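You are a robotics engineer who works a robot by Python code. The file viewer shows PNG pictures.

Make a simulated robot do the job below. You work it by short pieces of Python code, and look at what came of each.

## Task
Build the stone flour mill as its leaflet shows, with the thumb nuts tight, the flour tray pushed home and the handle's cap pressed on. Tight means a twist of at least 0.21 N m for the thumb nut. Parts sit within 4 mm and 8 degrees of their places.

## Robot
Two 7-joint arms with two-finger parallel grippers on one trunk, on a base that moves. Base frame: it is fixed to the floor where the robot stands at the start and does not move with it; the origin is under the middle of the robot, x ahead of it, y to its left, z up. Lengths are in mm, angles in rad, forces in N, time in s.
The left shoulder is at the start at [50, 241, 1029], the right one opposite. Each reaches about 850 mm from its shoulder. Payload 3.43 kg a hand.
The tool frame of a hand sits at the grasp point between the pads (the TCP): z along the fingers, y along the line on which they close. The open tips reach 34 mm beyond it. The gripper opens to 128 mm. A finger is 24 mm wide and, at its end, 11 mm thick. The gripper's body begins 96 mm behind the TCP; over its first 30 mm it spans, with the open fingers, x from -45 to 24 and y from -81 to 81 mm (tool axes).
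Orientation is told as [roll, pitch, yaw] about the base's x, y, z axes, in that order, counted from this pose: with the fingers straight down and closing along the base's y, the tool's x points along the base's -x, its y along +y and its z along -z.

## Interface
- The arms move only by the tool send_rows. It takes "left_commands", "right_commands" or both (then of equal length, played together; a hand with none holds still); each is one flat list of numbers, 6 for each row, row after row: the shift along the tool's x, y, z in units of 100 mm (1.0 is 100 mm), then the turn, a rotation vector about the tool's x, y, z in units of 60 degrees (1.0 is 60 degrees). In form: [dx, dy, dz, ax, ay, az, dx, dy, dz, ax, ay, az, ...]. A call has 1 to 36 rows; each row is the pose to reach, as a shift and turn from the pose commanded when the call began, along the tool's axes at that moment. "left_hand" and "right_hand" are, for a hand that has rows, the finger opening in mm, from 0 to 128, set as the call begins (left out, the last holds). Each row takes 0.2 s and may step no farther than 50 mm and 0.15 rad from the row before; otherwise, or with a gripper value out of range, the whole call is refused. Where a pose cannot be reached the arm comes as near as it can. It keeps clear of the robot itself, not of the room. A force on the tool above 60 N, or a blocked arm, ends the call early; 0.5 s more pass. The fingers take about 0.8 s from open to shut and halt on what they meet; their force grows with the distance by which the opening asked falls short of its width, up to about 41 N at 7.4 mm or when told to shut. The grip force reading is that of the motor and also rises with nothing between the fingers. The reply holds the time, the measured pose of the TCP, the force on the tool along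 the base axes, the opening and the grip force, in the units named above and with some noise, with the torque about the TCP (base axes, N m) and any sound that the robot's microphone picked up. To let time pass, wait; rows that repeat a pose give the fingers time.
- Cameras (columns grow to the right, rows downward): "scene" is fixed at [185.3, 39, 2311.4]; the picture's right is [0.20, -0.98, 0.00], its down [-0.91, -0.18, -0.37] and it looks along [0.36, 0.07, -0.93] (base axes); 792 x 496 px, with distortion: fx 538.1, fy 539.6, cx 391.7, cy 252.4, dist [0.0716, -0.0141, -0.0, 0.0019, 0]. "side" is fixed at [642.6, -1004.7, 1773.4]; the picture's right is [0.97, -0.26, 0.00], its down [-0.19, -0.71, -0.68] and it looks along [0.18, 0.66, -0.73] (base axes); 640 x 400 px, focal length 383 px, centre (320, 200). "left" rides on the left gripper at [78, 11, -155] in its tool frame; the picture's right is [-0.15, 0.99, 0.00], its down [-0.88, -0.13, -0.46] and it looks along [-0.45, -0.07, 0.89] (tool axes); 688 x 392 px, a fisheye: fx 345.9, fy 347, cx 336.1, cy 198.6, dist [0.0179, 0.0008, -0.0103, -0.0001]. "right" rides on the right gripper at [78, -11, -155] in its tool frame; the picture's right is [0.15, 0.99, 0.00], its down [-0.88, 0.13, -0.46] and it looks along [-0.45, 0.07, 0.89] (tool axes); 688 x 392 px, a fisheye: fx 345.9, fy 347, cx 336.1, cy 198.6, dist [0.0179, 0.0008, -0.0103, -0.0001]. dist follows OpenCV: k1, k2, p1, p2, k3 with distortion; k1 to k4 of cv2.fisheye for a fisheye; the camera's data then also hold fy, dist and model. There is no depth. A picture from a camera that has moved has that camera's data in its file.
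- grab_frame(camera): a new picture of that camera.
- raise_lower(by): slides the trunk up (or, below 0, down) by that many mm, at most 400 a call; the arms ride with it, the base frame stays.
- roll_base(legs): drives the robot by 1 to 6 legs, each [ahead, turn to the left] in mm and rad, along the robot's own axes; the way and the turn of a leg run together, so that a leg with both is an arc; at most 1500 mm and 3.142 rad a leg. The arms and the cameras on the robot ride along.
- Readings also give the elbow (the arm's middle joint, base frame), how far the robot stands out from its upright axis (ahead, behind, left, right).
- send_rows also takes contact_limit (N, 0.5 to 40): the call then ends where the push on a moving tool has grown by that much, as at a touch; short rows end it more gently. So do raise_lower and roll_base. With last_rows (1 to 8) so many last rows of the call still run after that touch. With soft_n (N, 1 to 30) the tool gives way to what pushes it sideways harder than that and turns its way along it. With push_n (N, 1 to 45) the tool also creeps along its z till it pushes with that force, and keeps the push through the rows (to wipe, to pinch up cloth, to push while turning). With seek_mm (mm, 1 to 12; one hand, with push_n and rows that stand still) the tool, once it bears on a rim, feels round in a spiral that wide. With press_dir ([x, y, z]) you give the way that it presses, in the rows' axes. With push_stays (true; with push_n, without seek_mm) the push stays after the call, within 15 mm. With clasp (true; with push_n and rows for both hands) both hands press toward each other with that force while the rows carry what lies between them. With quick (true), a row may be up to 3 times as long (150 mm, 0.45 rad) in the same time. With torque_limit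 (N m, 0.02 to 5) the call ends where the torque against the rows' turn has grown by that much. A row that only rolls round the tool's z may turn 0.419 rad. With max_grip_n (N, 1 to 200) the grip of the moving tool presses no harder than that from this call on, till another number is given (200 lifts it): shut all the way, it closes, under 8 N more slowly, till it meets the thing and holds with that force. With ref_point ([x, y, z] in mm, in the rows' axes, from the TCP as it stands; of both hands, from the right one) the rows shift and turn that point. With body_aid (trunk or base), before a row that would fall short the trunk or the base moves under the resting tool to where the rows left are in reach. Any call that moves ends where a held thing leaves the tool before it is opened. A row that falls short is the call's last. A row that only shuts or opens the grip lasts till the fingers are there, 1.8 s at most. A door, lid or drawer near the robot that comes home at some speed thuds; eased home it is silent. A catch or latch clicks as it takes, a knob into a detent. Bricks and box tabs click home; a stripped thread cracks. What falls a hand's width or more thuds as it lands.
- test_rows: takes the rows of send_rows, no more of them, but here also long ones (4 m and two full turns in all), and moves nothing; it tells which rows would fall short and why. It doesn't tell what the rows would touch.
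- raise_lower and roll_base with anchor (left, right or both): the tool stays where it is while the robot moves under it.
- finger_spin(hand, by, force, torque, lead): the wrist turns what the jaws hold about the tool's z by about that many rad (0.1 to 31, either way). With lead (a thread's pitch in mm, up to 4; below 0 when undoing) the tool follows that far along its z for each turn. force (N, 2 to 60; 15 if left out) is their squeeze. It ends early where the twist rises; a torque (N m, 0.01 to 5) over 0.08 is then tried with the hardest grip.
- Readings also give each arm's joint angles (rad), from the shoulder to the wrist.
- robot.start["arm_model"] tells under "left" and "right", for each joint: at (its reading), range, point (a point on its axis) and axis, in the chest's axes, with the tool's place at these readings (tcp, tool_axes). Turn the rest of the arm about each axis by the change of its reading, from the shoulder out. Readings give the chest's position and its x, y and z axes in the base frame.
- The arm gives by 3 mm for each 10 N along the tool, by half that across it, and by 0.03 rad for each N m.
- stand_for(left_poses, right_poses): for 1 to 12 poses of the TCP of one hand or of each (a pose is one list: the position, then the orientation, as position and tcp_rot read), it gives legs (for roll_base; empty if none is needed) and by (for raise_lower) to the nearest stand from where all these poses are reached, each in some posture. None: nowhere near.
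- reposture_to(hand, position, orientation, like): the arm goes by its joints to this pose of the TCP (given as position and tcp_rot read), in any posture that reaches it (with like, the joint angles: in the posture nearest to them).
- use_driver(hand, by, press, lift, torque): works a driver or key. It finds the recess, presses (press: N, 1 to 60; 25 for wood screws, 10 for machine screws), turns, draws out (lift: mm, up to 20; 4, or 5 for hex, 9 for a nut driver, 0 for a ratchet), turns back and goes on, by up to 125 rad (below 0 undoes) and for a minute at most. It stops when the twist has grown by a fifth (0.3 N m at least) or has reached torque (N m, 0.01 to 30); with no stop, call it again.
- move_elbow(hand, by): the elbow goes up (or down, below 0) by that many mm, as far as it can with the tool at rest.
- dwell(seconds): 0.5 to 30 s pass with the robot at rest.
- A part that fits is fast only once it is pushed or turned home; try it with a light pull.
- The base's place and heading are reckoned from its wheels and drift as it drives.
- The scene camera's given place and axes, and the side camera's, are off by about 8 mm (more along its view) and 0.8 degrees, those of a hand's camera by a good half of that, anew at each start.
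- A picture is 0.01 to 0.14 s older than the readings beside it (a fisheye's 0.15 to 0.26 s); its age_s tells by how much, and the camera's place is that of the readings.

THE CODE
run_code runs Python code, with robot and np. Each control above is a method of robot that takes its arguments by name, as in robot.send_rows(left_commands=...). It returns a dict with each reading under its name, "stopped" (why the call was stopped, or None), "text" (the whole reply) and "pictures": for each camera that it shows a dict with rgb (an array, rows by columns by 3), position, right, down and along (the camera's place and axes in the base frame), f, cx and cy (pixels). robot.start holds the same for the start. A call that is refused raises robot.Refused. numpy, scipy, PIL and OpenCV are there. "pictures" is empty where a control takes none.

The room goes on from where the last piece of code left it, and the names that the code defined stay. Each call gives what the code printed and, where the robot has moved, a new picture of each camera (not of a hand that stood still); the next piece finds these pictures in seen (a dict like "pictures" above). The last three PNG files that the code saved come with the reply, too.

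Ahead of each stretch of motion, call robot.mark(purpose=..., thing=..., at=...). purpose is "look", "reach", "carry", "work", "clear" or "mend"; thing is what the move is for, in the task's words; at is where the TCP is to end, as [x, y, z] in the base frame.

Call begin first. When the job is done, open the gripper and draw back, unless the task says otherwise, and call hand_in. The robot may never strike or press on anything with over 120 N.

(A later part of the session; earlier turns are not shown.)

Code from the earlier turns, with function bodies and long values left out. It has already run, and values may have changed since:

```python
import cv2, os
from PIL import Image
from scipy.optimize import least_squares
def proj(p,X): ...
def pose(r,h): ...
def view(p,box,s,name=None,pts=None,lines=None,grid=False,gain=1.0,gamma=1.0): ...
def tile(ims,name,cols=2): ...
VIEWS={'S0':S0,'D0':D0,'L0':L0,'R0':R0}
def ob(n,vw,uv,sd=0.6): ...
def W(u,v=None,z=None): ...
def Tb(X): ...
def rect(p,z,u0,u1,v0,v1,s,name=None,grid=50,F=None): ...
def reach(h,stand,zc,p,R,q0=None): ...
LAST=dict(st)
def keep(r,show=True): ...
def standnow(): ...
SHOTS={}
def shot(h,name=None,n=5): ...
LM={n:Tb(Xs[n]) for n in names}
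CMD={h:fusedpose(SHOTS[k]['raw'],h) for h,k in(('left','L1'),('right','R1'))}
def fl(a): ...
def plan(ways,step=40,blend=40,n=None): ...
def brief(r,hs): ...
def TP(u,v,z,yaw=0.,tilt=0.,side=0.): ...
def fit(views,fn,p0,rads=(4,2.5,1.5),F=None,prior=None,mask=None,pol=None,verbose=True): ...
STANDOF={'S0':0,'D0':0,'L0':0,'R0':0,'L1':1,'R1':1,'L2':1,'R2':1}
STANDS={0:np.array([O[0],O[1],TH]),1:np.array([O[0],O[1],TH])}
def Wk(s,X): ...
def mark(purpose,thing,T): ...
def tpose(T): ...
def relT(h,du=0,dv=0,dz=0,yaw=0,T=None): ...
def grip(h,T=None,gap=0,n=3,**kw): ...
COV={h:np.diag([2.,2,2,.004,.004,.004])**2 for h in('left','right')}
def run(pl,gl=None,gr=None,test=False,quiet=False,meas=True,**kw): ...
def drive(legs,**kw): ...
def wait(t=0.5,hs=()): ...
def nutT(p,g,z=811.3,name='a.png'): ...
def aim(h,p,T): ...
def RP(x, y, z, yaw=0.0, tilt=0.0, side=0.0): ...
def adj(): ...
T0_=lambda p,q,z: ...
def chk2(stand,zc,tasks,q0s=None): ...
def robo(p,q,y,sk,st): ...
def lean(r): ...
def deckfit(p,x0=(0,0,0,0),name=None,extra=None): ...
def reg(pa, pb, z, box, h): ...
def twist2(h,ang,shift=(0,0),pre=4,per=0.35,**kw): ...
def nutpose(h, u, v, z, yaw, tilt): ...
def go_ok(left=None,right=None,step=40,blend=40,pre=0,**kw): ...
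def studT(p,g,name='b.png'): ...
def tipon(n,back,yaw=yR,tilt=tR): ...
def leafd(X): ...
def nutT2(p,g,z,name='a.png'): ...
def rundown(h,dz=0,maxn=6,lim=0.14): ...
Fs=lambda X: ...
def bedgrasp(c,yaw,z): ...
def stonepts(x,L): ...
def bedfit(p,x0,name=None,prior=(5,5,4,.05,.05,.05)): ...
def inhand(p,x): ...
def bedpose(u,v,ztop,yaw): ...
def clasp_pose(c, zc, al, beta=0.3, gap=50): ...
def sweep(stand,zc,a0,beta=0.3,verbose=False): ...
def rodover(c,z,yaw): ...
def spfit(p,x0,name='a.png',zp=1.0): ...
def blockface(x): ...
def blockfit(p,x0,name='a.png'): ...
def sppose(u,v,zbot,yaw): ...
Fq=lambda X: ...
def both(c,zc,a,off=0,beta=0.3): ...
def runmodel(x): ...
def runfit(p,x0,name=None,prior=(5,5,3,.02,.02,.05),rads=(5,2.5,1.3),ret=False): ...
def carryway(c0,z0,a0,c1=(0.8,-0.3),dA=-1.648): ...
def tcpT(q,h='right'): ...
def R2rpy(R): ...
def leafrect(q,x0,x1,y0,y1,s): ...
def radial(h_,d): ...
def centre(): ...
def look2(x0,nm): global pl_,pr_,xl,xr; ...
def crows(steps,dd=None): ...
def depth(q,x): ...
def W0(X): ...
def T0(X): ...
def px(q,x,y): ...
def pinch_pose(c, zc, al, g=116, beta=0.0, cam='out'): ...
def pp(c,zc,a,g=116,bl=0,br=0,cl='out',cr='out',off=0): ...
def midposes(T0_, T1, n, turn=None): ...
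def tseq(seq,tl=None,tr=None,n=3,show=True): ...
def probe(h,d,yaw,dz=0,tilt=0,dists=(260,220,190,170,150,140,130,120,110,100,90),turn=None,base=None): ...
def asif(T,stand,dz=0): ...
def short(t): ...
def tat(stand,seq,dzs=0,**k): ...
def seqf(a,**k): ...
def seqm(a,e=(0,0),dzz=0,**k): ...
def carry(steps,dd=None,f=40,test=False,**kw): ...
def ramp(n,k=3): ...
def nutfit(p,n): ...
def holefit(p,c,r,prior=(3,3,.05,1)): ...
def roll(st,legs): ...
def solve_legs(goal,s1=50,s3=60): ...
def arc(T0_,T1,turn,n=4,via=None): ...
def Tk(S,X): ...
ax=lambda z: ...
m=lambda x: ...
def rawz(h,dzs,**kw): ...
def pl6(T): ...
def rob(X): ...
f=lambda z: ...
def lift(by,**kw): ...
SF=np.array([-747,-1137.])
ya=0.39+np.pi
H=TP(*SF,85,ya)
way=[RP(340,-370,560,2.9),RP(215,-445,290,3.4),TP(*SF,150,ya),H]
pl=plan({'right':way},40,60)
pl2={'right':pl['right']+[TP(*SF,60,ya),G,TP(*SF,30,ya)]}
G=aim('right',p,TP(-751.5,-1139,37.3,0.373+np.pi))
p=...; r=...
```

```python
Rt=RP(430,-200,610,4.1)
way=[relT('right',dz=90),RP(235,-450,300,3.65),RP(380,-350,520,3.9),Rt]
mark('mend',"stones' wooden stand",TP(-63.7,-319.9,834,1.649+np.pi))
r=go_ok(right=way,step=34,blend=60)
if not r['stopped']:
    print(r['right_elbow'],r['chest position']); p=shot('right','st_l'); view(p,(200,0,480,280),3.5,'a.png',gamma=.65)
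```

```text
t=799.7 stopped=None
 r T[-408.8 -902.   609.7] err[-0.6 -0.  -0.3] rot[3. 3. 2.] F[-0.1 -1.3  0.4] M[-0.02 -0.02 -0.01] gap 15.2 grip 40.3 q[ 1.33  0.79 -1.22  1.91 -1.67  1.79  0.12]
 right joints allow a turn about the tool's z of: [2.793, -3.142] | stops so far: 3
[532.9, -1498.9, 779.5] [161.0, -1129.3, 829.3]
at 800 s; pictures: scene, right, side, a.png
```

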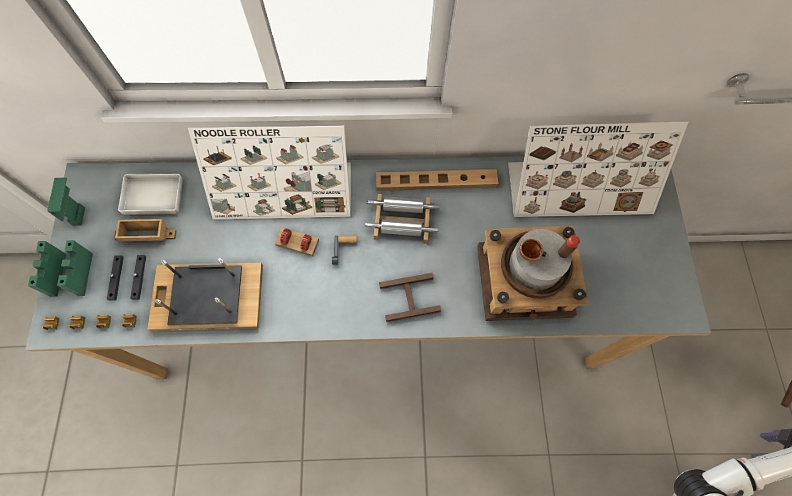

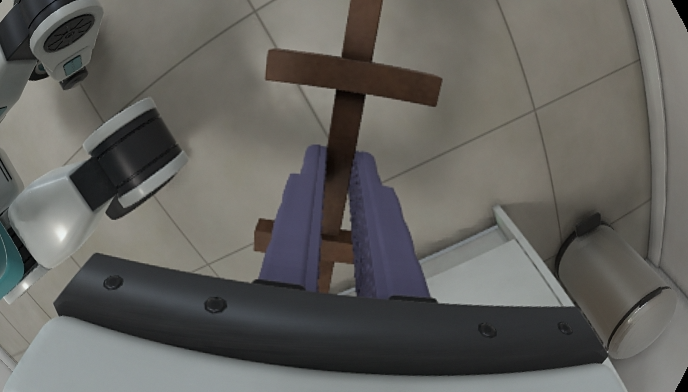

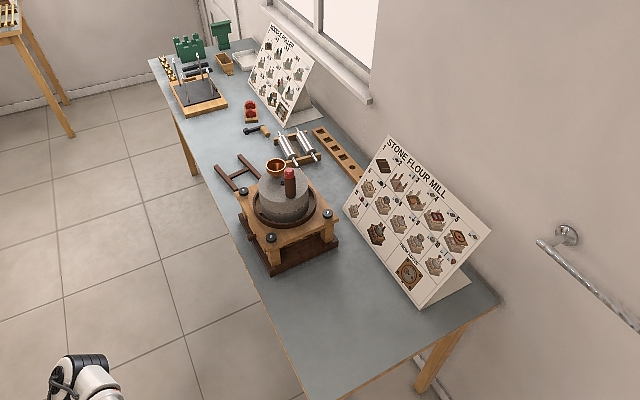

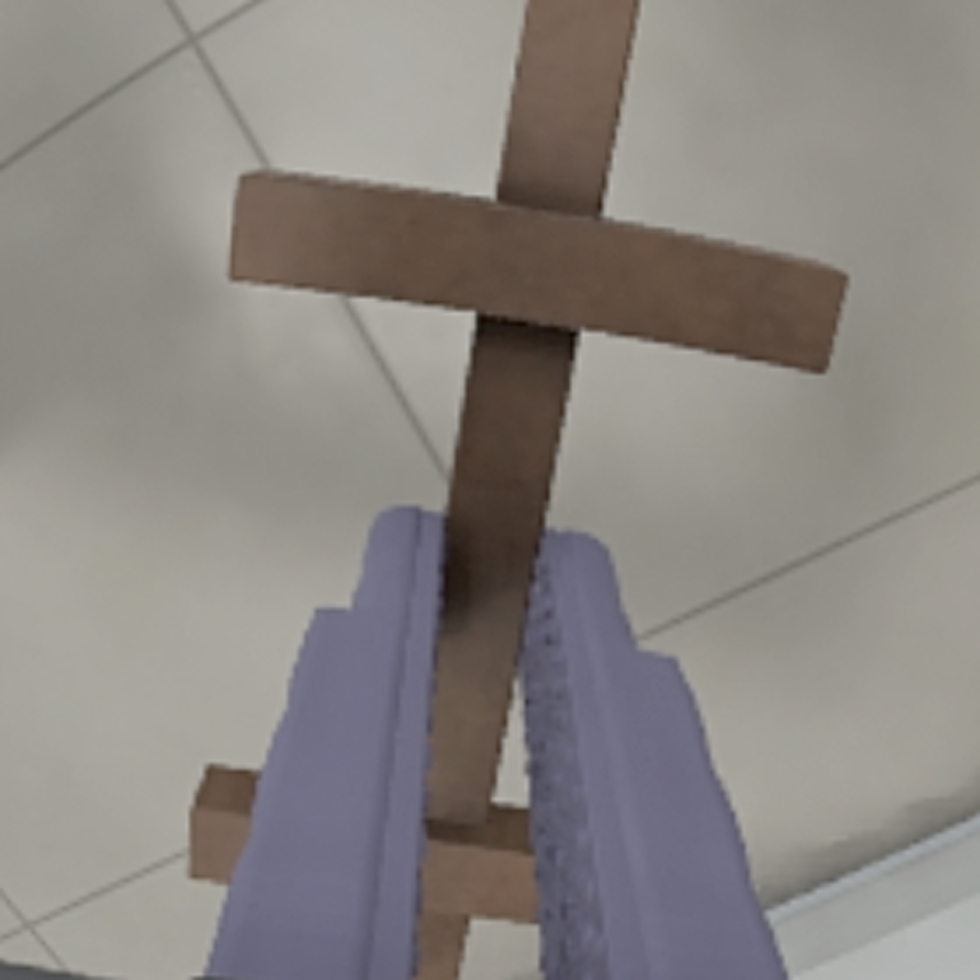

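```python
r=lift(325)
st=standnow(); goal=np.array([-520,-470.])
f=lambda z:roll(st,[[60,z[0]],[z[1],0]])[-1][:2]-goal
z=least_squares(f,[.7,300]).x; LEG=[[60,z[0]],[z[1],0]]; print(LEG,roll(st,LEG)[-1])
r=drive([fl(l) for l in LEG]); print(lean(r),r['text'][-150:])
wait(0.5,['left','right']); pr_=shot('right','r15a'); pl_=shot('left','l15a'); brief(LAST,['left','right'])
pts=[W(LM[n]) for n in('studNL','studNR','studFL','studFR','rod','leafBR','tabNR','baseNR','baseFR','baseNL','leafBL')]
view(pr_,(0,0,688,330),2.2,'a.png',pts=pts); view(pl_,(0,0,688,330),2.2,'b.png',pts=pts)
```

```text
t 804.3 stopped None chest [161.3, -1129.9, 1155.9] stand [-827.32 -680.23   -0.05] [498.0, 280.0, 497.0, 516.0] [-327.0, 74.0] []
[[60, np.float64(0.7057066043224622)], [np.float64(316.63501924556385), 0]] [-520.   -470.      0.65]
t 808.4 stopped None stand [-531.21 -476.59    0.65] chest z 1155.9
[] , 516.0]
chest position: [388.6, -846.0, 1155.9]
chest axes: [[0.5851, 0.811, 0.0003], [-0.811, 0.5851, 0.0], [-0.0002, -0.0003, 1.0]]
stops so far: 3
t=808.9 stopped=None
 l T[-362.4 -137.4 1158.9] err[0.7 1.  0.5] rot[0. 0. 0.] F[ 0.6 -0.1 -0.6] M[-0.01  0.    0.02] gap 49.9 grip 0.0 q[ 2.31  0.75 -1.63  1.93 -0.9   1.79 -0.93]
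 r T[ -66.3 -372.5  933.8] err[ 0.7 -0.  -0.7] rot[-1.  1.  0.] F[-0.4  0.4 -0.5] M[ 0.01  0.04 -0.01] gap 15.2 grip 40.4 q[ 1.33  0.79 -1.22  1.92 -1.68  1.79  0.12]
 stops so far: 3
at 809 s; pictures: scene, right, left, side, a.png, b.png
```

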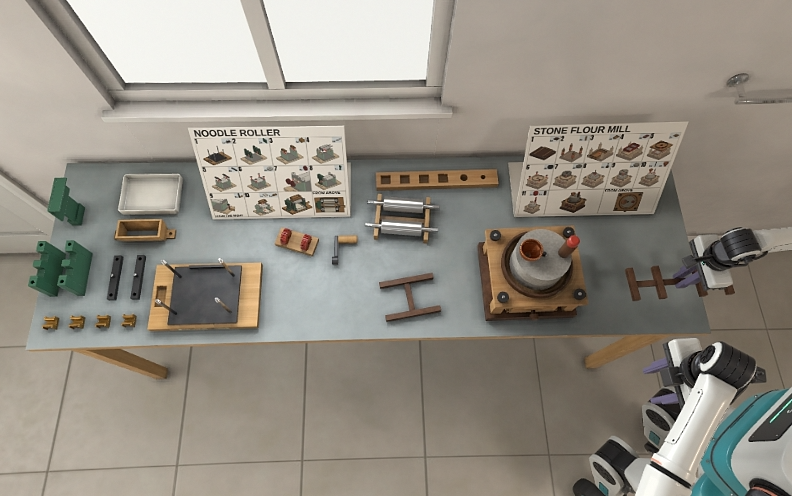

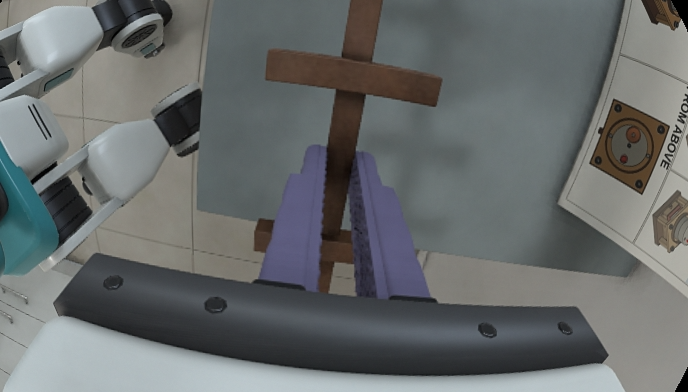

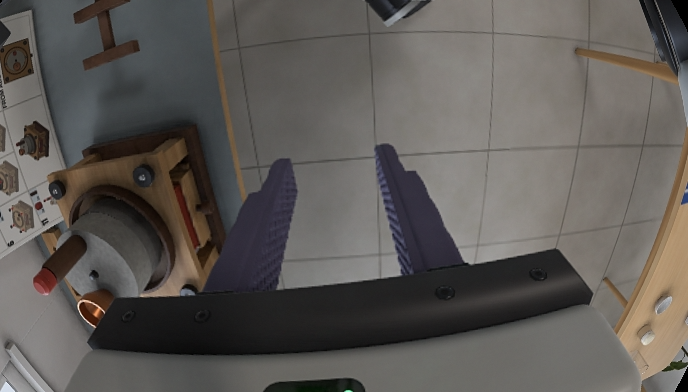

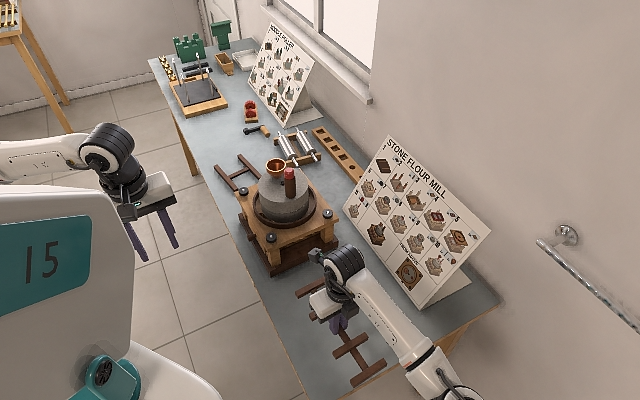

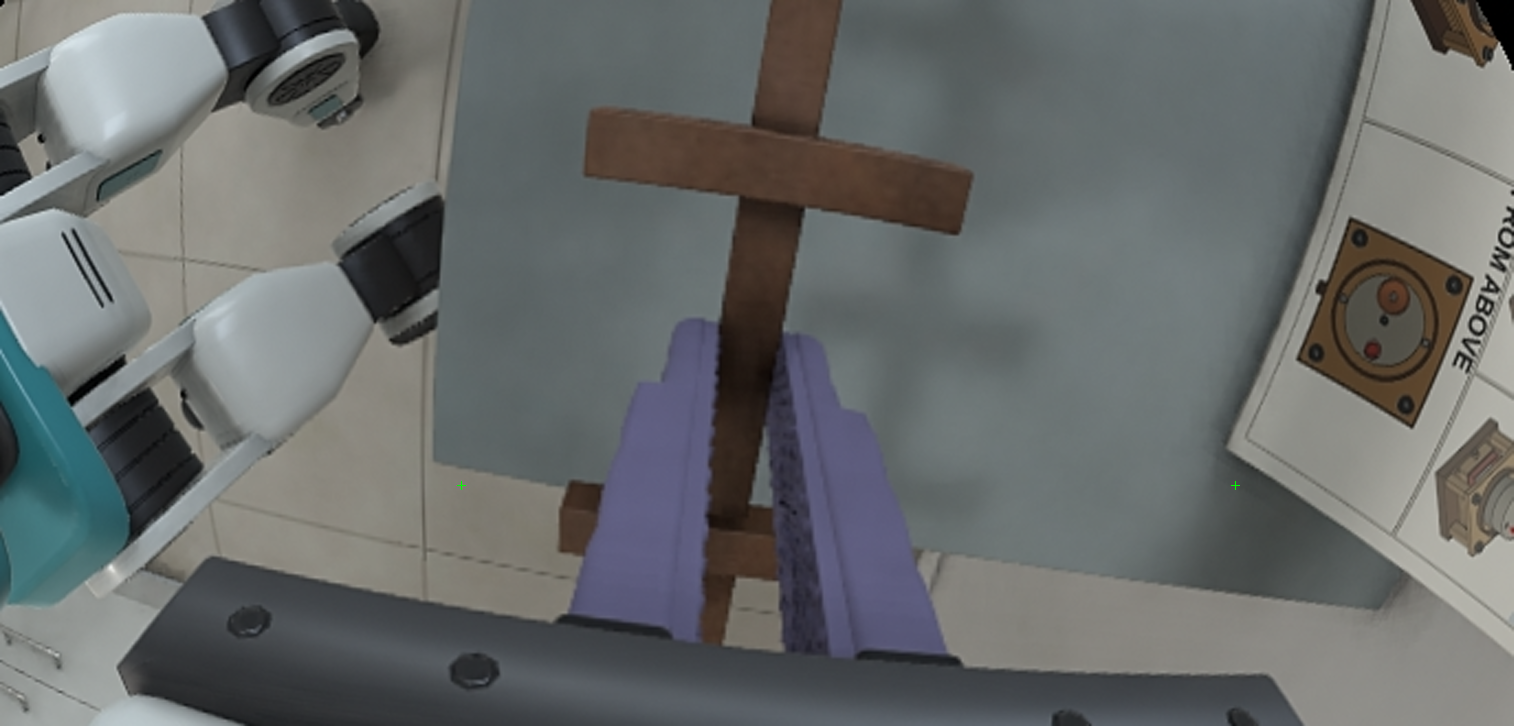

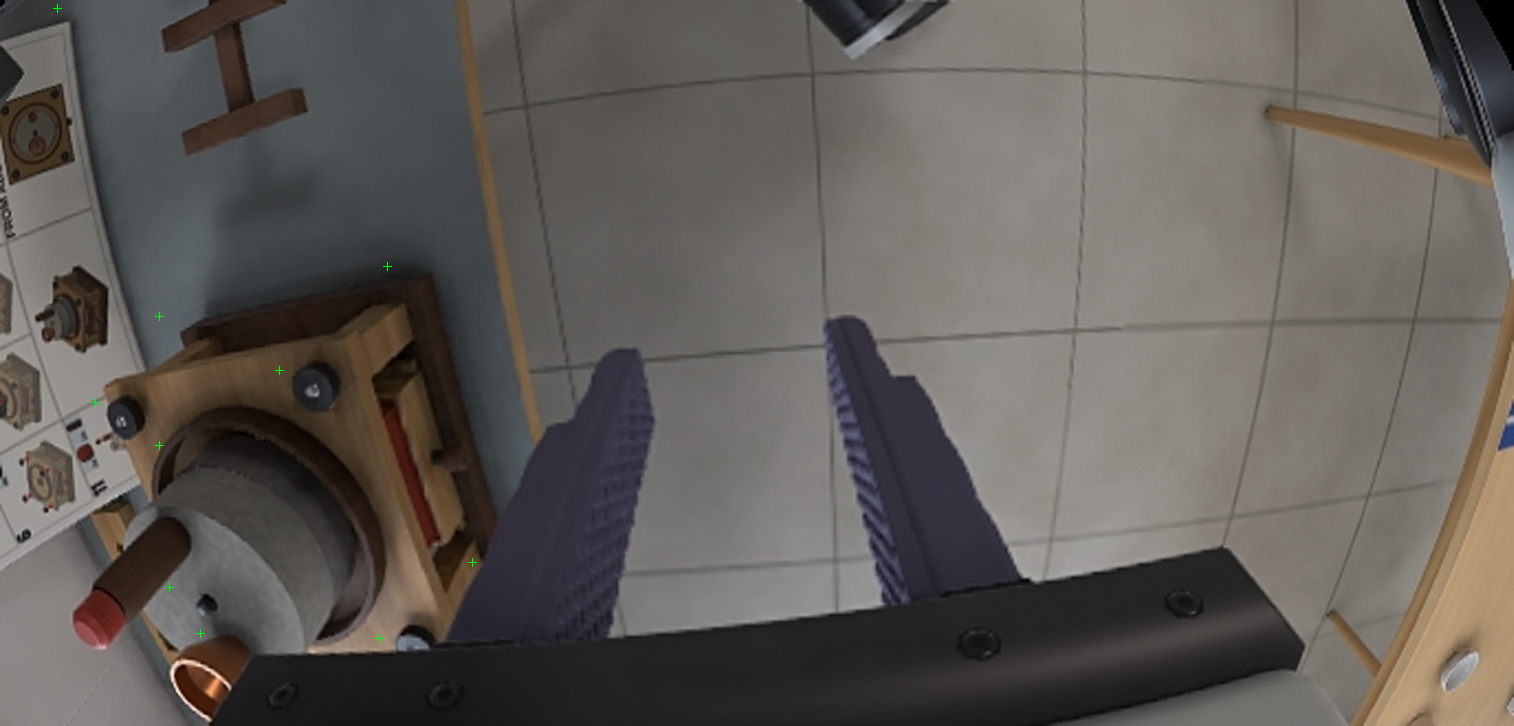

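```python
STANDS[15]=STANDS[14].copy()
for v,p in(('l15a',pl_),('r15a',pr_)): VIEWS[v]=p; STANDOF[v]=15
f=lambda x,y,s=2.2,x0=0,y0=0:(x0+(x+.5)/s-.5,y0+(y+.5)/s-.5)
for n,q in(('studNR',(313,391)),('studFR',(121,421)),('rod',(203,606)),('baseFR',(181,333)),('leafBR',(69,22))): ob(n,'l15a',f(*q),1.0)
for n,q in(('tabNR',(434,461)),('leafBR',(1227,447))): ob(n,'r15a',f(*q),1.0)
adj(); print(tpose(CMD['right']))
T=TP(-63.7,-319.9,850,1.649+np.pi)
run(plan({'right':[relT('right',dz=35,T=T),T,relT('right',dz=-22,T=T)]},25,30),test=True)
```

```text
rms 0.56 fing [11.63 33.48]
 outlier l8a baseNL [ 4.25 -1.51]
 outlier r8a baseNR [2.75 3.16]
O [ 732.56 -230.23    0.  ] TH 0.3101 stand [-516.75 -481.87    0.63]
[ -51.14 -386.34  934.45   -0.      0.     -1.55]
8 rows: every row is in reach
at 809 s; pictures: scene, side
```

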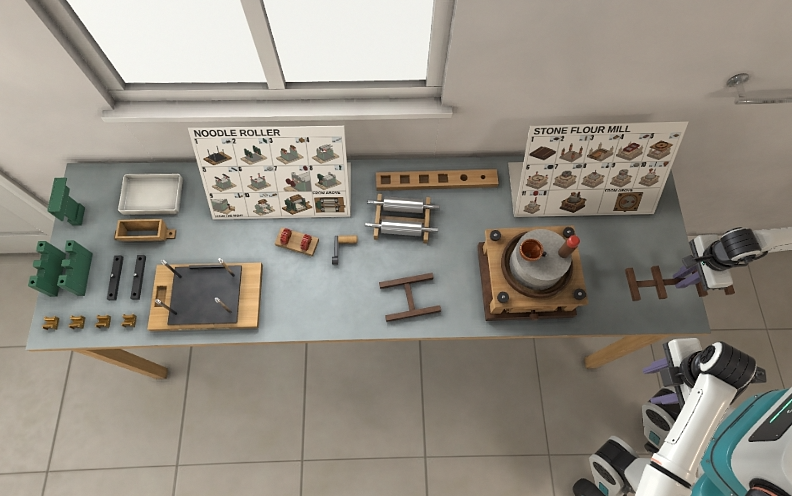

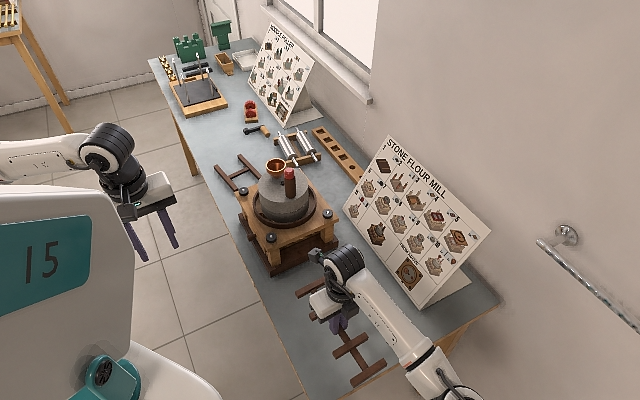

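```python
def patch(p,S,c,yaw,z,L=55,Wd=22,s=6):
    a=np.arange(-L,L,1/s); b=np.arange(Wd,-Wd,-1/s); A,B=np.meshgrid(a,b)
    # image right = along the cross batten, image up = along the stand (direction yaw)
    X=np.stack([c[0]+B.ravel()*np.cos(yaw)+A.ravel()*np.sin(yaw),c[1]+B.ravel()*np.sin(yaw)-A.ravel()*np.cos(yaw),np.full(A.size,z)],1)
    q=proj(p,Wk(S,X)).astype(np.float32); res=np.linalg.norm(q[len(q)//2+3]-q[len(q)//2+3+s])
    return cv2.remap(p['rgb'],q[:,0].reshape(A.shape),q[:,1].reshape(A.shape),cv2.INTER_CUBIC),res
ks=list(SHOTS.keys()); i0=ks.index('bed_l'); i1=ks.index('run_3l')
for k in ks[i0:i1]:
    p=SHOTS[k]
    if p['cam'] not in('left','right'): continue
    S=STANDS[12] if ks.index(k)>=ks.index('l12a') else STANDS[11] if ks.index(k)>=ks.index('r11a') else STANDS[10] if ks.index(k)>=ks.index('r10a') else STANDS[9]
    out=[]
    for d in(122.5,52.5,-52.5,-122.5):
        X=Wk(S,np.array([[-63.7+d*np.cos(1.649),-319.9+d*np.sin(1.649),811]])); q=proj(p,X)[0]
        out.append((int(np.linalg.norm(X[0]-p['position'])),q.round().astype(int).tolist()) if 0<q[0]<688 and 0<q[1]<300 else None)
    print(k,out)
```

```text
bed_l [(233, [280, 83]), (254, [271, 179]), (313, [264, 286]), None]
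bed_o [(460, [224, 246]), (504, [229, 286]), None, None]
bed_d [(437, [220, 259]), (482, [226, 300]), None, None]
bed_e [(479, [230, 237]), (520, [234, 277]), None, None]
r10a [None, None, None, None]
sp_h [None, None, None, None]
sp_g [None, None, None, None]
r11a [(476, [186, 21]), (508, [139, 25]), (570, [82, 34]), (617, [50, 40])]
sp_o [(437, [180, 23]), (471, [131, 27]), (535, [70, 37]), (584, [38, 44])]
sp_d [(404, [164, 21]), (440, [112, 28]), (508, [50, 39]), (559, [19, 47])]
sp_e [(475, [190, 16]), (506, [143, 20]), (566, [85, 29]), (613, [52, 36])]
l12a [(514, [132, 50]), (553, [94, 42]), (622, [47, 34]), (673, [22, 31])]
r12a [None, None, None, None]
run_hl [(328, [195, 256]), (299, [230, 194]), (284, [298, 87]), (295, [347, 19])]
run_hr [None, None, (289, [384, 23]), (273, [315, 75])]
run_cl [(292, [170, 285]), (257, [207, 216]), (236, [285, 90]), (247, [344, 7])]
run_cr [None, None, (242, [397, 12]), (225, [315, 73])]
run_sl [(296, [174, 287]), (258, [209, 220]), (231, [286, 94]), (239, [346, 9])]
run_sr [None, None, (236, [399, 15]), (221, [314, 80])]
run_1l [(305, [177, 279]), (267, [211, 215]), (240, [285, 94]), (246, [343, 10])]
run_1r [None, None, (251, [396, 23]), (237, [317, 84])]
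run_2l [(350, [220, 265]), (319, [247, 206]), (297, [299, 101]), (302, [339, 29])]
run_2r [None, None, (295, [383, 33]), (283, [322, 91])]
at 809 s; pictures: none, as the robot has not moved
```

```python
def enh(im):
    g=im.astype(float).sum(2); h,w=g.shape; c=g[h//2-35:h//2+35,w//2-240:w//2+240]; m,s=np.median(c),np.std(c-cv2.GaussianBlur(c,(0,0),40))+1e-6
    return np.repeat(np.clip(128+(g-m)/m*700,0,255).astype(np.uint8)[:,:,None],3,2)
ims=[]
for d in(122.5,52.5):
    c=(-63.7+d*np.cos(1.649),-319.9+d*np.sin(1.649)); im,_=patch(SHOTS['bed_l'],STANDS[9],c,1.649,812); ims+= [np.clip(im*2.,0,255).astype(np.uint8),enh(im)]
for k,S,c in(('st_h',STANDS[14],(-751.5+52*np.cos(.373),-1139+52*np.sin(.373))),('st_h',STANDS[14],(-751.5-52*np.cos(.373),-1139-52*np.sin(.373)))):
    im,_=patch(SHOTS[k],S,c,0.373,15); ims+=[np.clip(im*2.,0,255).astype(np.uint8),enh(im)]
p=VIEWS['r15a']; t=tpose(p['T']); ya=t[5]+np.pi
im,_=patch(p,STANDS[15],(t[0]+52*np.cos(ya),t[1]+52*np.sin(ya)),ya,t[2]-36.7+15); ims+=[np.clip(im*2.,0,255).astype(np.uint8),enh(im)]
tile(ims,'a.png',2)
```

```text
at 809 s; pictures: a.png
```

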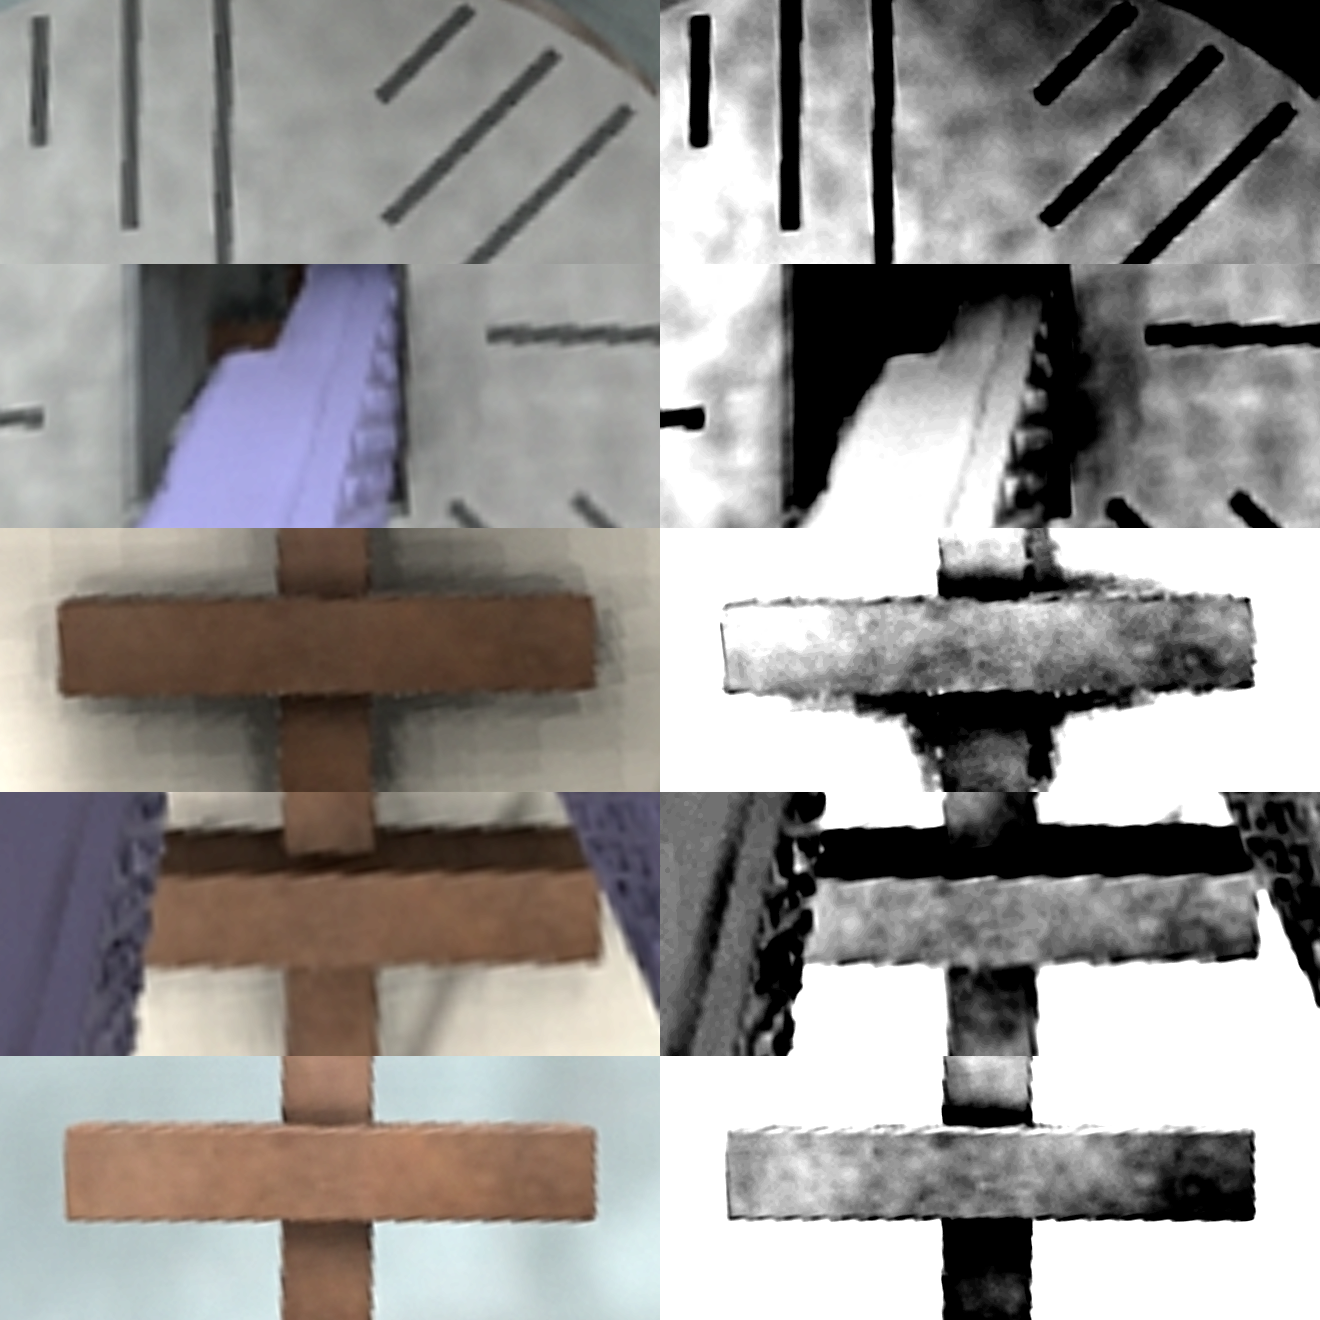

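```python
ims=[]; names=[]
for k,kk in(('run_hl',12),('run_cl',12),('run_1l',12),('run_2l',12),('sp_d',11),('sp_o',11),('r11a',11),('bed_d',9),('bed_o',9),('l12a',12)):
    for d in(122.5,52.5):
        c=(-63.7+d*np.cos(1.649),-319.9+d*np.sin(1.649)); im,_=patch(SHOTS[k],STANDS[kk],c,1.649,812,L=55,Wd=16,s=3.5)
        g=im.astype(float).sum(2); br=(im[:,:,0].astype(float)>1.15*im[:,:,2]); m=np.median(g[br]) if br.any() else 100
        e=np.repeat(np.clip(128+(g-m)/m*700,0,255).astype(np.uint8)[:,:,None],3,2); a=np.ascontiguousarray(np.clip(im*(330/m),0,255).astype(np.uint8)); cv2.putText(a,k,(2,12),0,.45,(255,255,0),1); ims+=[a,e]
tile(ims,'a.png',4)
```

```text
Traceback (most recent call last):
  File "code237", line 4, in <module>
    c=(-63.7+d*np.cos(1.649),-319.9+d*np.sin(1.649)); im,_=patch(SHOTS[k],STANDS[kk],c,1.649,812,L=55,Wd=16,s=3.5)
                                                           ~~~~~^^^^^^^^^^^^^^^^^^^^^^^^^^^^^^^^^^^^^^^^^^^^^^^^^^
  File "code235", line 5, in patch
    q=proj(p,Wk(S,X)).astype(np.float32); res=np.linalg.norm(q[len(q)//2+3]-q[len(q)//2+3+s])
                                                                            ~^^^^^^^^^^^^^^^
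IndexError: only integers, slices (`:`), ellipsis (`...`), numpy.newaxis (`None`) and integer or boolean arrays are valid indices
at 809 s; pictures: none, as the robot has not moved
```

```python
ims=[]; names=[]
for k,kk in(('run_hl',12),('run_cl',12),('run_1l',12),('run_2l',12),('sp_d',11),('sp_o',11),('r11a',11),('bed_d',9),('bed_o',9),('l12a',12)):
    for d in(122.5,52.5):
        c=(-63.7+d*np.cos(1.649),-319.9+d*np.sin(1.649)); im,_=patch(SHOTS[k],STANDS[kk],c,1.649,812,L=55,Wd=16,s=4)
        g=im.astype(float).sum(2); br=(im[:,:,0].astype(float)>1.15*im[:,:,2]); m=np.median(g[br]) if br.any() else 100
        e=np.repeat(np.clip(128+(g-m)/m*700,0,255).astype(np.uint8)[:,:,None],3,2); a=np.ascontiguousarray(np.clip(im*(330/m),0,255).astype(np.uint8)); cv2.putText(a,k,(2,12),0,.45,(255,255,0),1); ims+=[a,e]
tile(ims,'a.png',4)
```

```text
at 809 s; pictures: a.png
```

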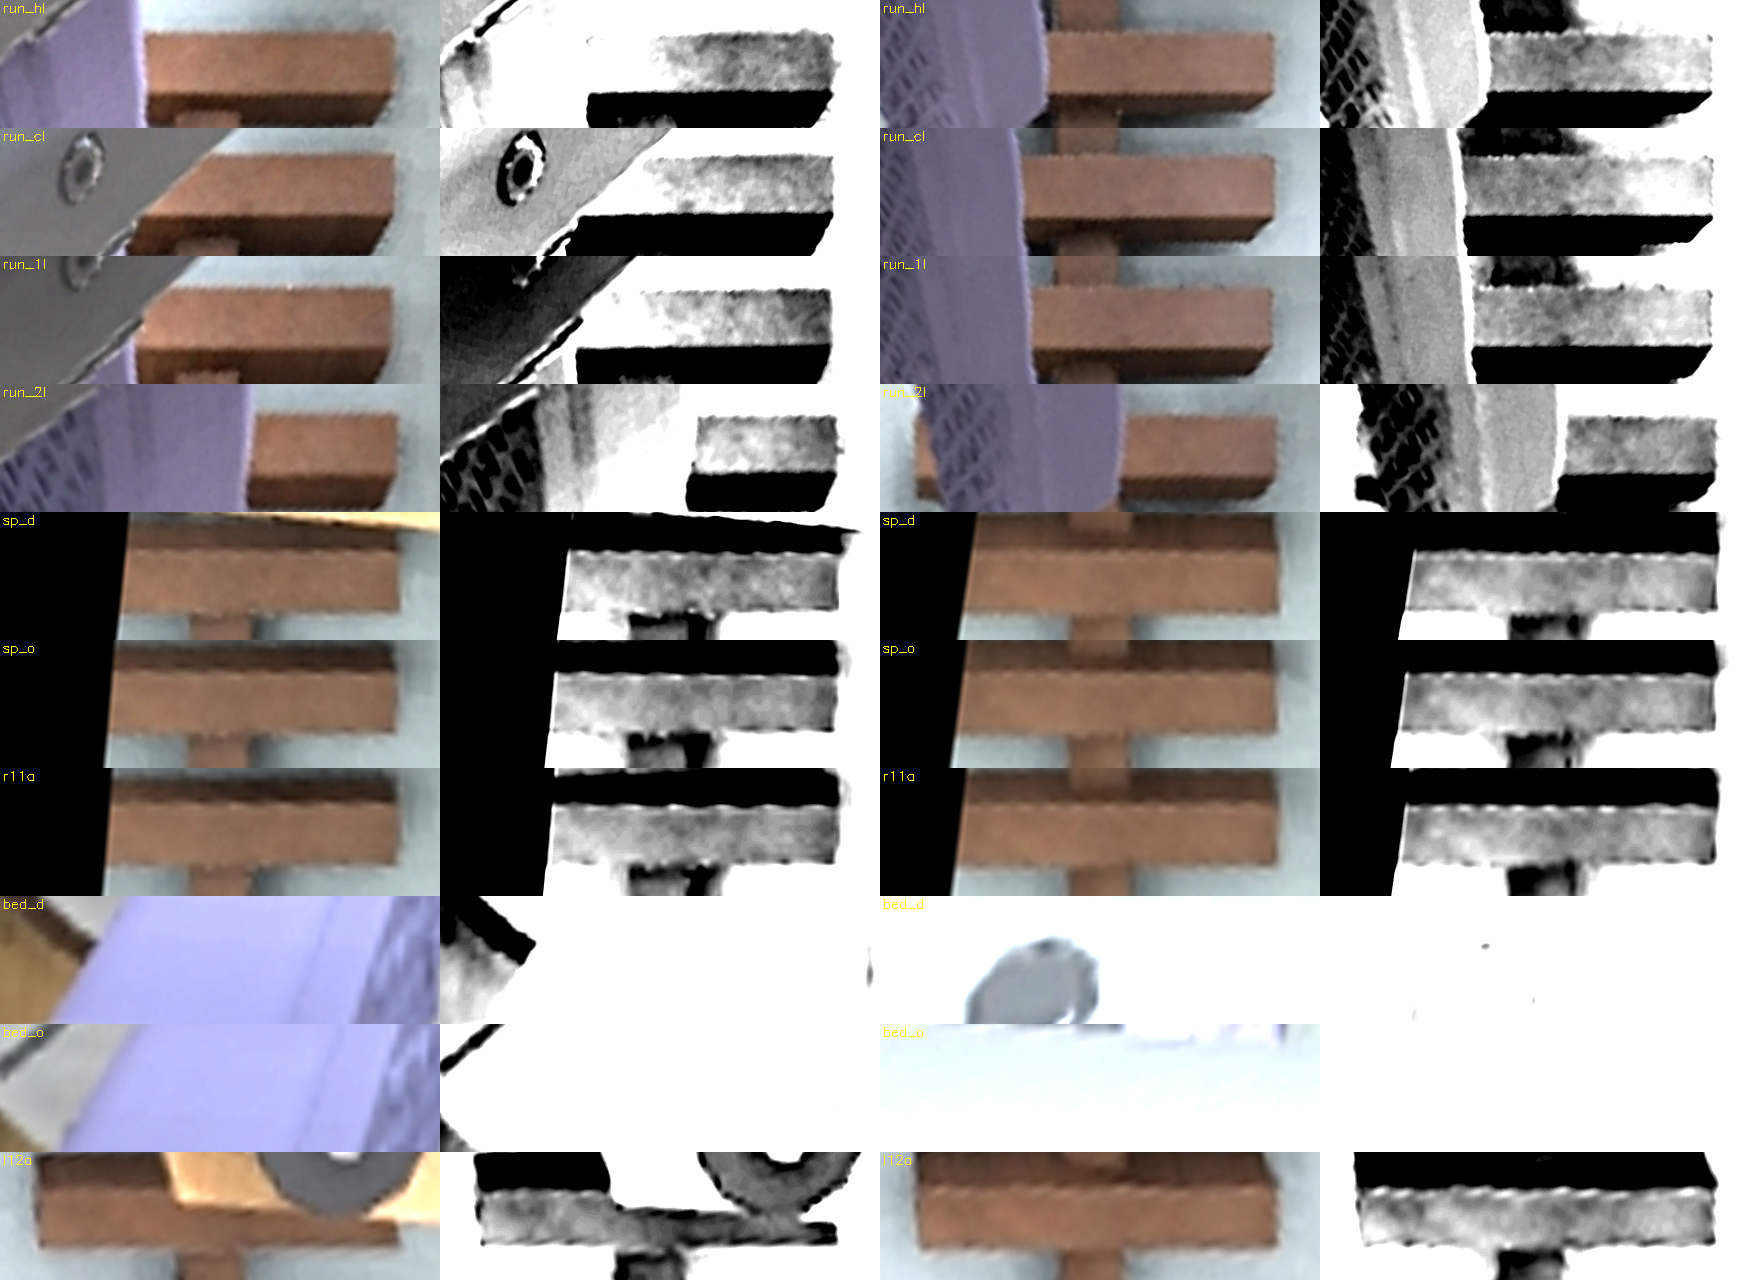

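```python
from scipy.ndimage import gaussian_filter as gf
def tex(im,s=4):
    g=im.astype(float).sum(2); return np.log(g+1)
def hp(t,s=4):
    m=np.ones_like(t); return gf(t,1.2*s,mode='nearest')-gf(t,6*s,mode='nearest')
ref,_=patch(p,STANDS[15],(t[0]+52*np.cos(ya),t[1]+52*np.sin(ya)),ya,t[2]-36.7+15,L=55,Wd=16,s=4) if False else patch(VIEWS['r15a'],STANDS[15],(tpose(VIEWS['r15a']['T'])[0]+52*np.cos(ya),tpose(VIEWS['r15a']['T'])[1]+52*np.sin(ya)),ya,tpose(VIEWS['r15a']['T'])[2]-21.7,L=55,Wd=16,s=4)
cx,cy=221,68; R_=hp(tex(ref)[cy-22:cy+22,cx-164:cx+164])
for k,kk,d,(x_end,yc),xa in(('sp_d',11,52.5,(398,72),-110),('sp_o',11,52.5,(398,64),-115),('r11a',11,52.5,(398,67),-115),('l12a',12,52.5,(399,66),-160),('run_cl',12,52.5,(393,57),-55),('run_1l',12,52.5,(393,61),-45),('sp_d',11,122.5,(400,69),-80),('r11a',11,122.5,(398,66),-95)):
    c=(-63.7+d*np.cos(1.649),-319.9+d*np.sin(1.649)); im,_=patch(SHOTS[k],STANDS[kk],c,1.649,812,L=55,Wd=16,s=4); xc=x_end-178
    A=hp(tex(im)[yc-22:yc+22,xc+xa:xc+164]); out=[]
    for Rr in(R_,R_[::-1,::-1]):
        B=Rr[:,164+xa:]; out.append(np.corrcoef(A.ravel(),B.ravel())[0,1].round(2))
    print(k,d,'same way',out[0],'turned',out[1])
y0=tpose(CMD['right'])[5]%(2*np.pi)
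for yt in(7.93,7.85,7.75):
    T=TP(-63.7,-319.9,850,yt); w=[TP(-56,-360,925,y0+1.1),TP(-61,-335,905,y0+2.2),TP(-63.7,-319.9,875,yt),T,relT('right',dz=-22,T=T)]
    run(plan({'right':w},30,20),test=True)
```

```text
sp_d 52.5 same way -0.39 turned -0.1
sp_o 52.5 same way -0.43 turned -0.15
r11a 52.5 same way -0.42 turned -0.12
l12a 52.5 same way -0.43 turned 0.17
run_cl 52.5 same way -0.49 turned -0.16
run_1l 52.5 same way -0.41 turned -0.24
sp_d 122.5 same way -0.33 turned -0.0
r11a 122.5 same way -0.42 turned -0.06
36 rows: right hand would fall short: row 33, 34, 35, 36 (row 33: joint 3, 7 at its end (1 is at the shoulder); short by 2.0 mm and 0.052 rad; another posture of the arm reaches the last pose; with body_aid the robot looks for a place from which the rows are in reach)
35 rows: every row is in reach
34 rows: every row is in reach
at 809 s; pictures: scene, side
```

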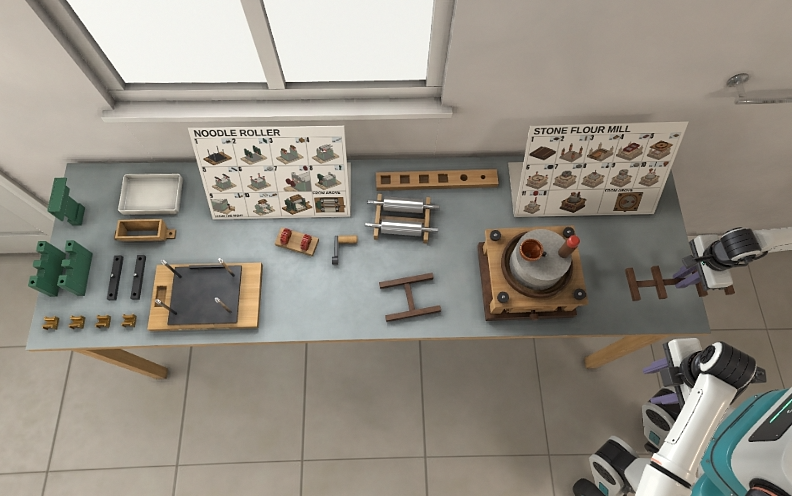

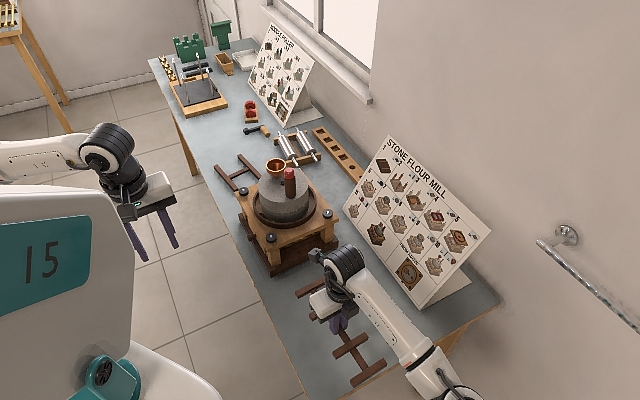

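```python
def face(p,S,c,yaw,z,s=4,xr=(-43,43)):
    m=lambda x:[np.array([[x[0]+b*np.cos(x[2])+a*np.sin(x[2]),x[1]+b*np.sin(x[2])-a*np.cos(x[2]),z] for a,b in L]) for L in([(a,7.8) for a in np.linspace(max(xr[0],-40),40,14)],[(a,-7.8) for a in np.linspace(max(xr[0],-40),40,14)],[(44.5,b) for b in np.linspace(-6,6,12)])]
    x=fit([p],m,np.array([*c,yaw]),F=lambda X:Wk(S,X),prior=(2,2,.01),rads=(2.5,1.5),verbose=False)
    im,_=patch(p,S,x[:2],x[2],z,L=42,Wd=5.5,s=s); t=np.log(im.astype(float).sum(2)+1); i0=int((xr[0]+42)*s) if xr[0]>-42 else 0
    out=np.full(t.shape,np.nan); out[:,i0:]=gf(t[:,i0:],1.0*s,mode='nearest')-gf(t[:,i0:],7*s,mode='nearest'); return out
F_={}
t_=tpose(VIEWS['r15a']['T'])
F_['now r15a']=face(VIEWS['r15a'],STANDS[15],(t_[0]+52*np.cos(ya),t_[1]+52*np.sin(ya)),ya,t_[2]-21.7)
F_['now st_h a']=face(SHOTS['st_h'],STANDS[14],(-751.5+52*np.cos(.373),-1139+52*np.sin(.373)),0.373,15)
F_['now st_h b']=face(SHOTS['st_h'],STANDS[14],(-751.5-52*np.cos(.373),-1139-52*np.sin(.373)),0.373,15,xr=(-27,43))
for k,kk,d,x0 in(('sp_d',11,52.5,-28),('sp_o',11,52.5,-30),('r11a',11,52.5,-30),('l12a',12,52.5,-43),('run_cl',12,52.5,-14),('run_1l',12,52.5,-12),('run_hl',12,52.5,-9),('sp_d',11,122.5,-20),('r11a',11,122.5,-24)):
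    F_['%s %d'%(k,d)]=face(SHOTS[k],STANDS[kk],(-63.7+d*np.cos(1.649),-319.9+d*np.sin(1.649)),1.649,812,xr=(x0,43))
ims=[]
def cc(A,B):
    ok=~np.isnan(A)&~np.isnan(B); return round(float(np.corrcoef(A[ok],B[ok])[0,1]),2)
for n,A in F_.items():
    print('%-12s'%n,[(cc(A,F_[r_]),cc(A,F_[r_][::-1,::-1])) for r_ in('now r15a','now st_h a','now st_h b')])
    for B in(A,A[::-1,::-1]):
        e=np.repeat(np.clip(128+np.nan_to_num(B)*2500,0,255).astype(np.uint8)[:,:,None],3,2); e=cv2.copyMakeBorder(cv2.resize(e,None,fx=1.8,fy=1.8),14,2,4,4,cv2.BORDER_CONSTANT); cv2.putText(e,n,(4,11),0,.42,(255,255,0),1); ims.append(e)
tile(ims,'a.png',2)
```

```text
now r15a     [(1.0, -0.24), (0.18, -0.08), (0.81, -0.17)]
now st_h a   [(0.18, -0.08), (1.0, 0.55), (-0.01, -0.2)]
now st_h b   [(0.81, -0.17), (-0.01, -0.2), (1.0, -0.02)]
sp_d 52      [(-0.31, 0.85), (-0.32, -0.17), (-0.25, 0.67)]
sp_o 52      [(-0.31, 0.91), (-0.29, -0.17), (-0.26, 0.77)]
r11a 52      [(-0.27, 0.89), (-0.29, -0.16), (-0.23, 0.79)]
l12a 52      [(-0.36, 0.84), (-0.31, -0.0), (-0.26, 0.77)]
run_cl 52    [(-0.29, 0.79), (-0.27, -0.13), (-0.32, 0.81)]
run_1l 52    [(-0.34, 0.84), (-0.31, -0.25), (-0.25, 0.89)]
run_hl 52    [(-0.33, 0.87), (-0.33, -0.23), (-0.29, 0.85)]
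sp_d 122     [(-0.3, 0.93), (-0.14, -0.07), (-0.26, 0.79)]
r11a 122     [(-0.33, 0.86), (-0.32, -0.25), (-0.26, 0.72)]
at 809 s; pictures: a.png
```

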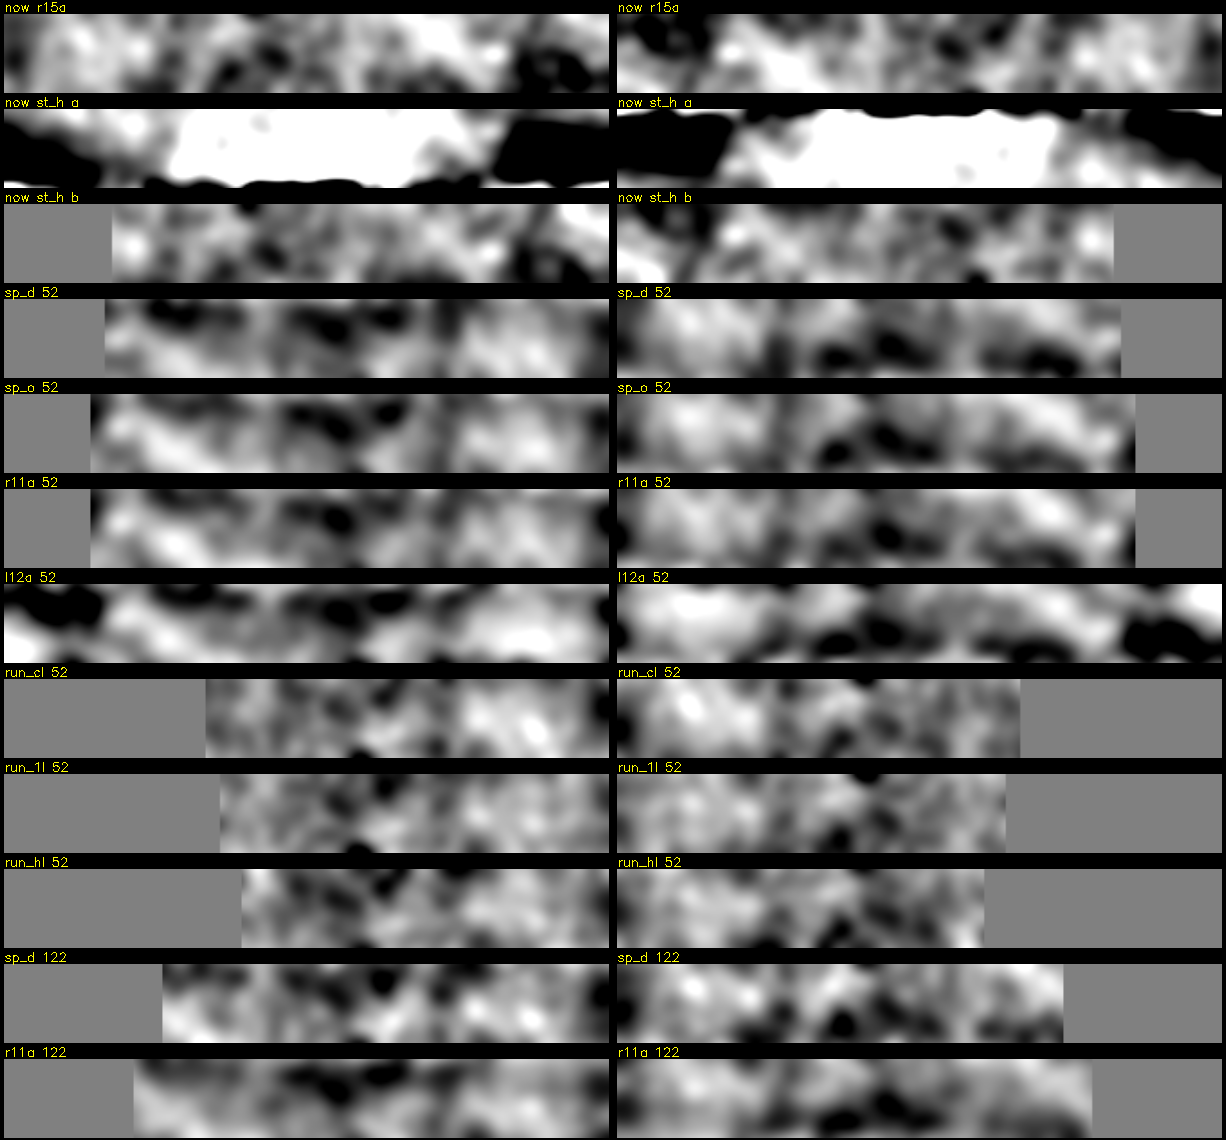

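```python
st=standnow()
for yt in(7.6,7.7,7.8,7.9):
    q=np.array(LAST['right_joint angles'])
    for T in plan({'right':[TP(-56,-360,925,y0+1.1),TP(-61,-335,905,y0+2.2),TP(-63.7,-319.9,875,yt),TP(-63.7,-319.9,832,yt)]},30,20)['right']:
        q,ep,er,pts=reach('right',st,1156,T[0],T[1],q)
    print(yt,q,round(ep,1),round(er,3),pts[3].round())
print(Tb(LAST['right_elbow']))
```

```text
7.6 [ 1.28  0.59 -1.46  1.7  -1.82  1.55 -2.72] 0.1 0.0 [ -34. -619. 1080.]
7.7 [ 1.28  0.59 -1.46  1.7  -1.82  1.54 -2.82] 0.1 0.0 [ -34. -619. 1081.]
7.8 [ 1.28  0.59 -1.47  1.7  -1.82  1.54 -2.92] 0.1 0.0 [ -34. -619. 1081.]
7.9 [ 1.63  0.55 -1.93  1.71 -1.57  1.24 -2.97] 0.7 0.008 [ -26. -602. 1165.]
[ -27.87 -676.64 1108.  ]
at 809 s; pictures: none, as the robot has not moved
```

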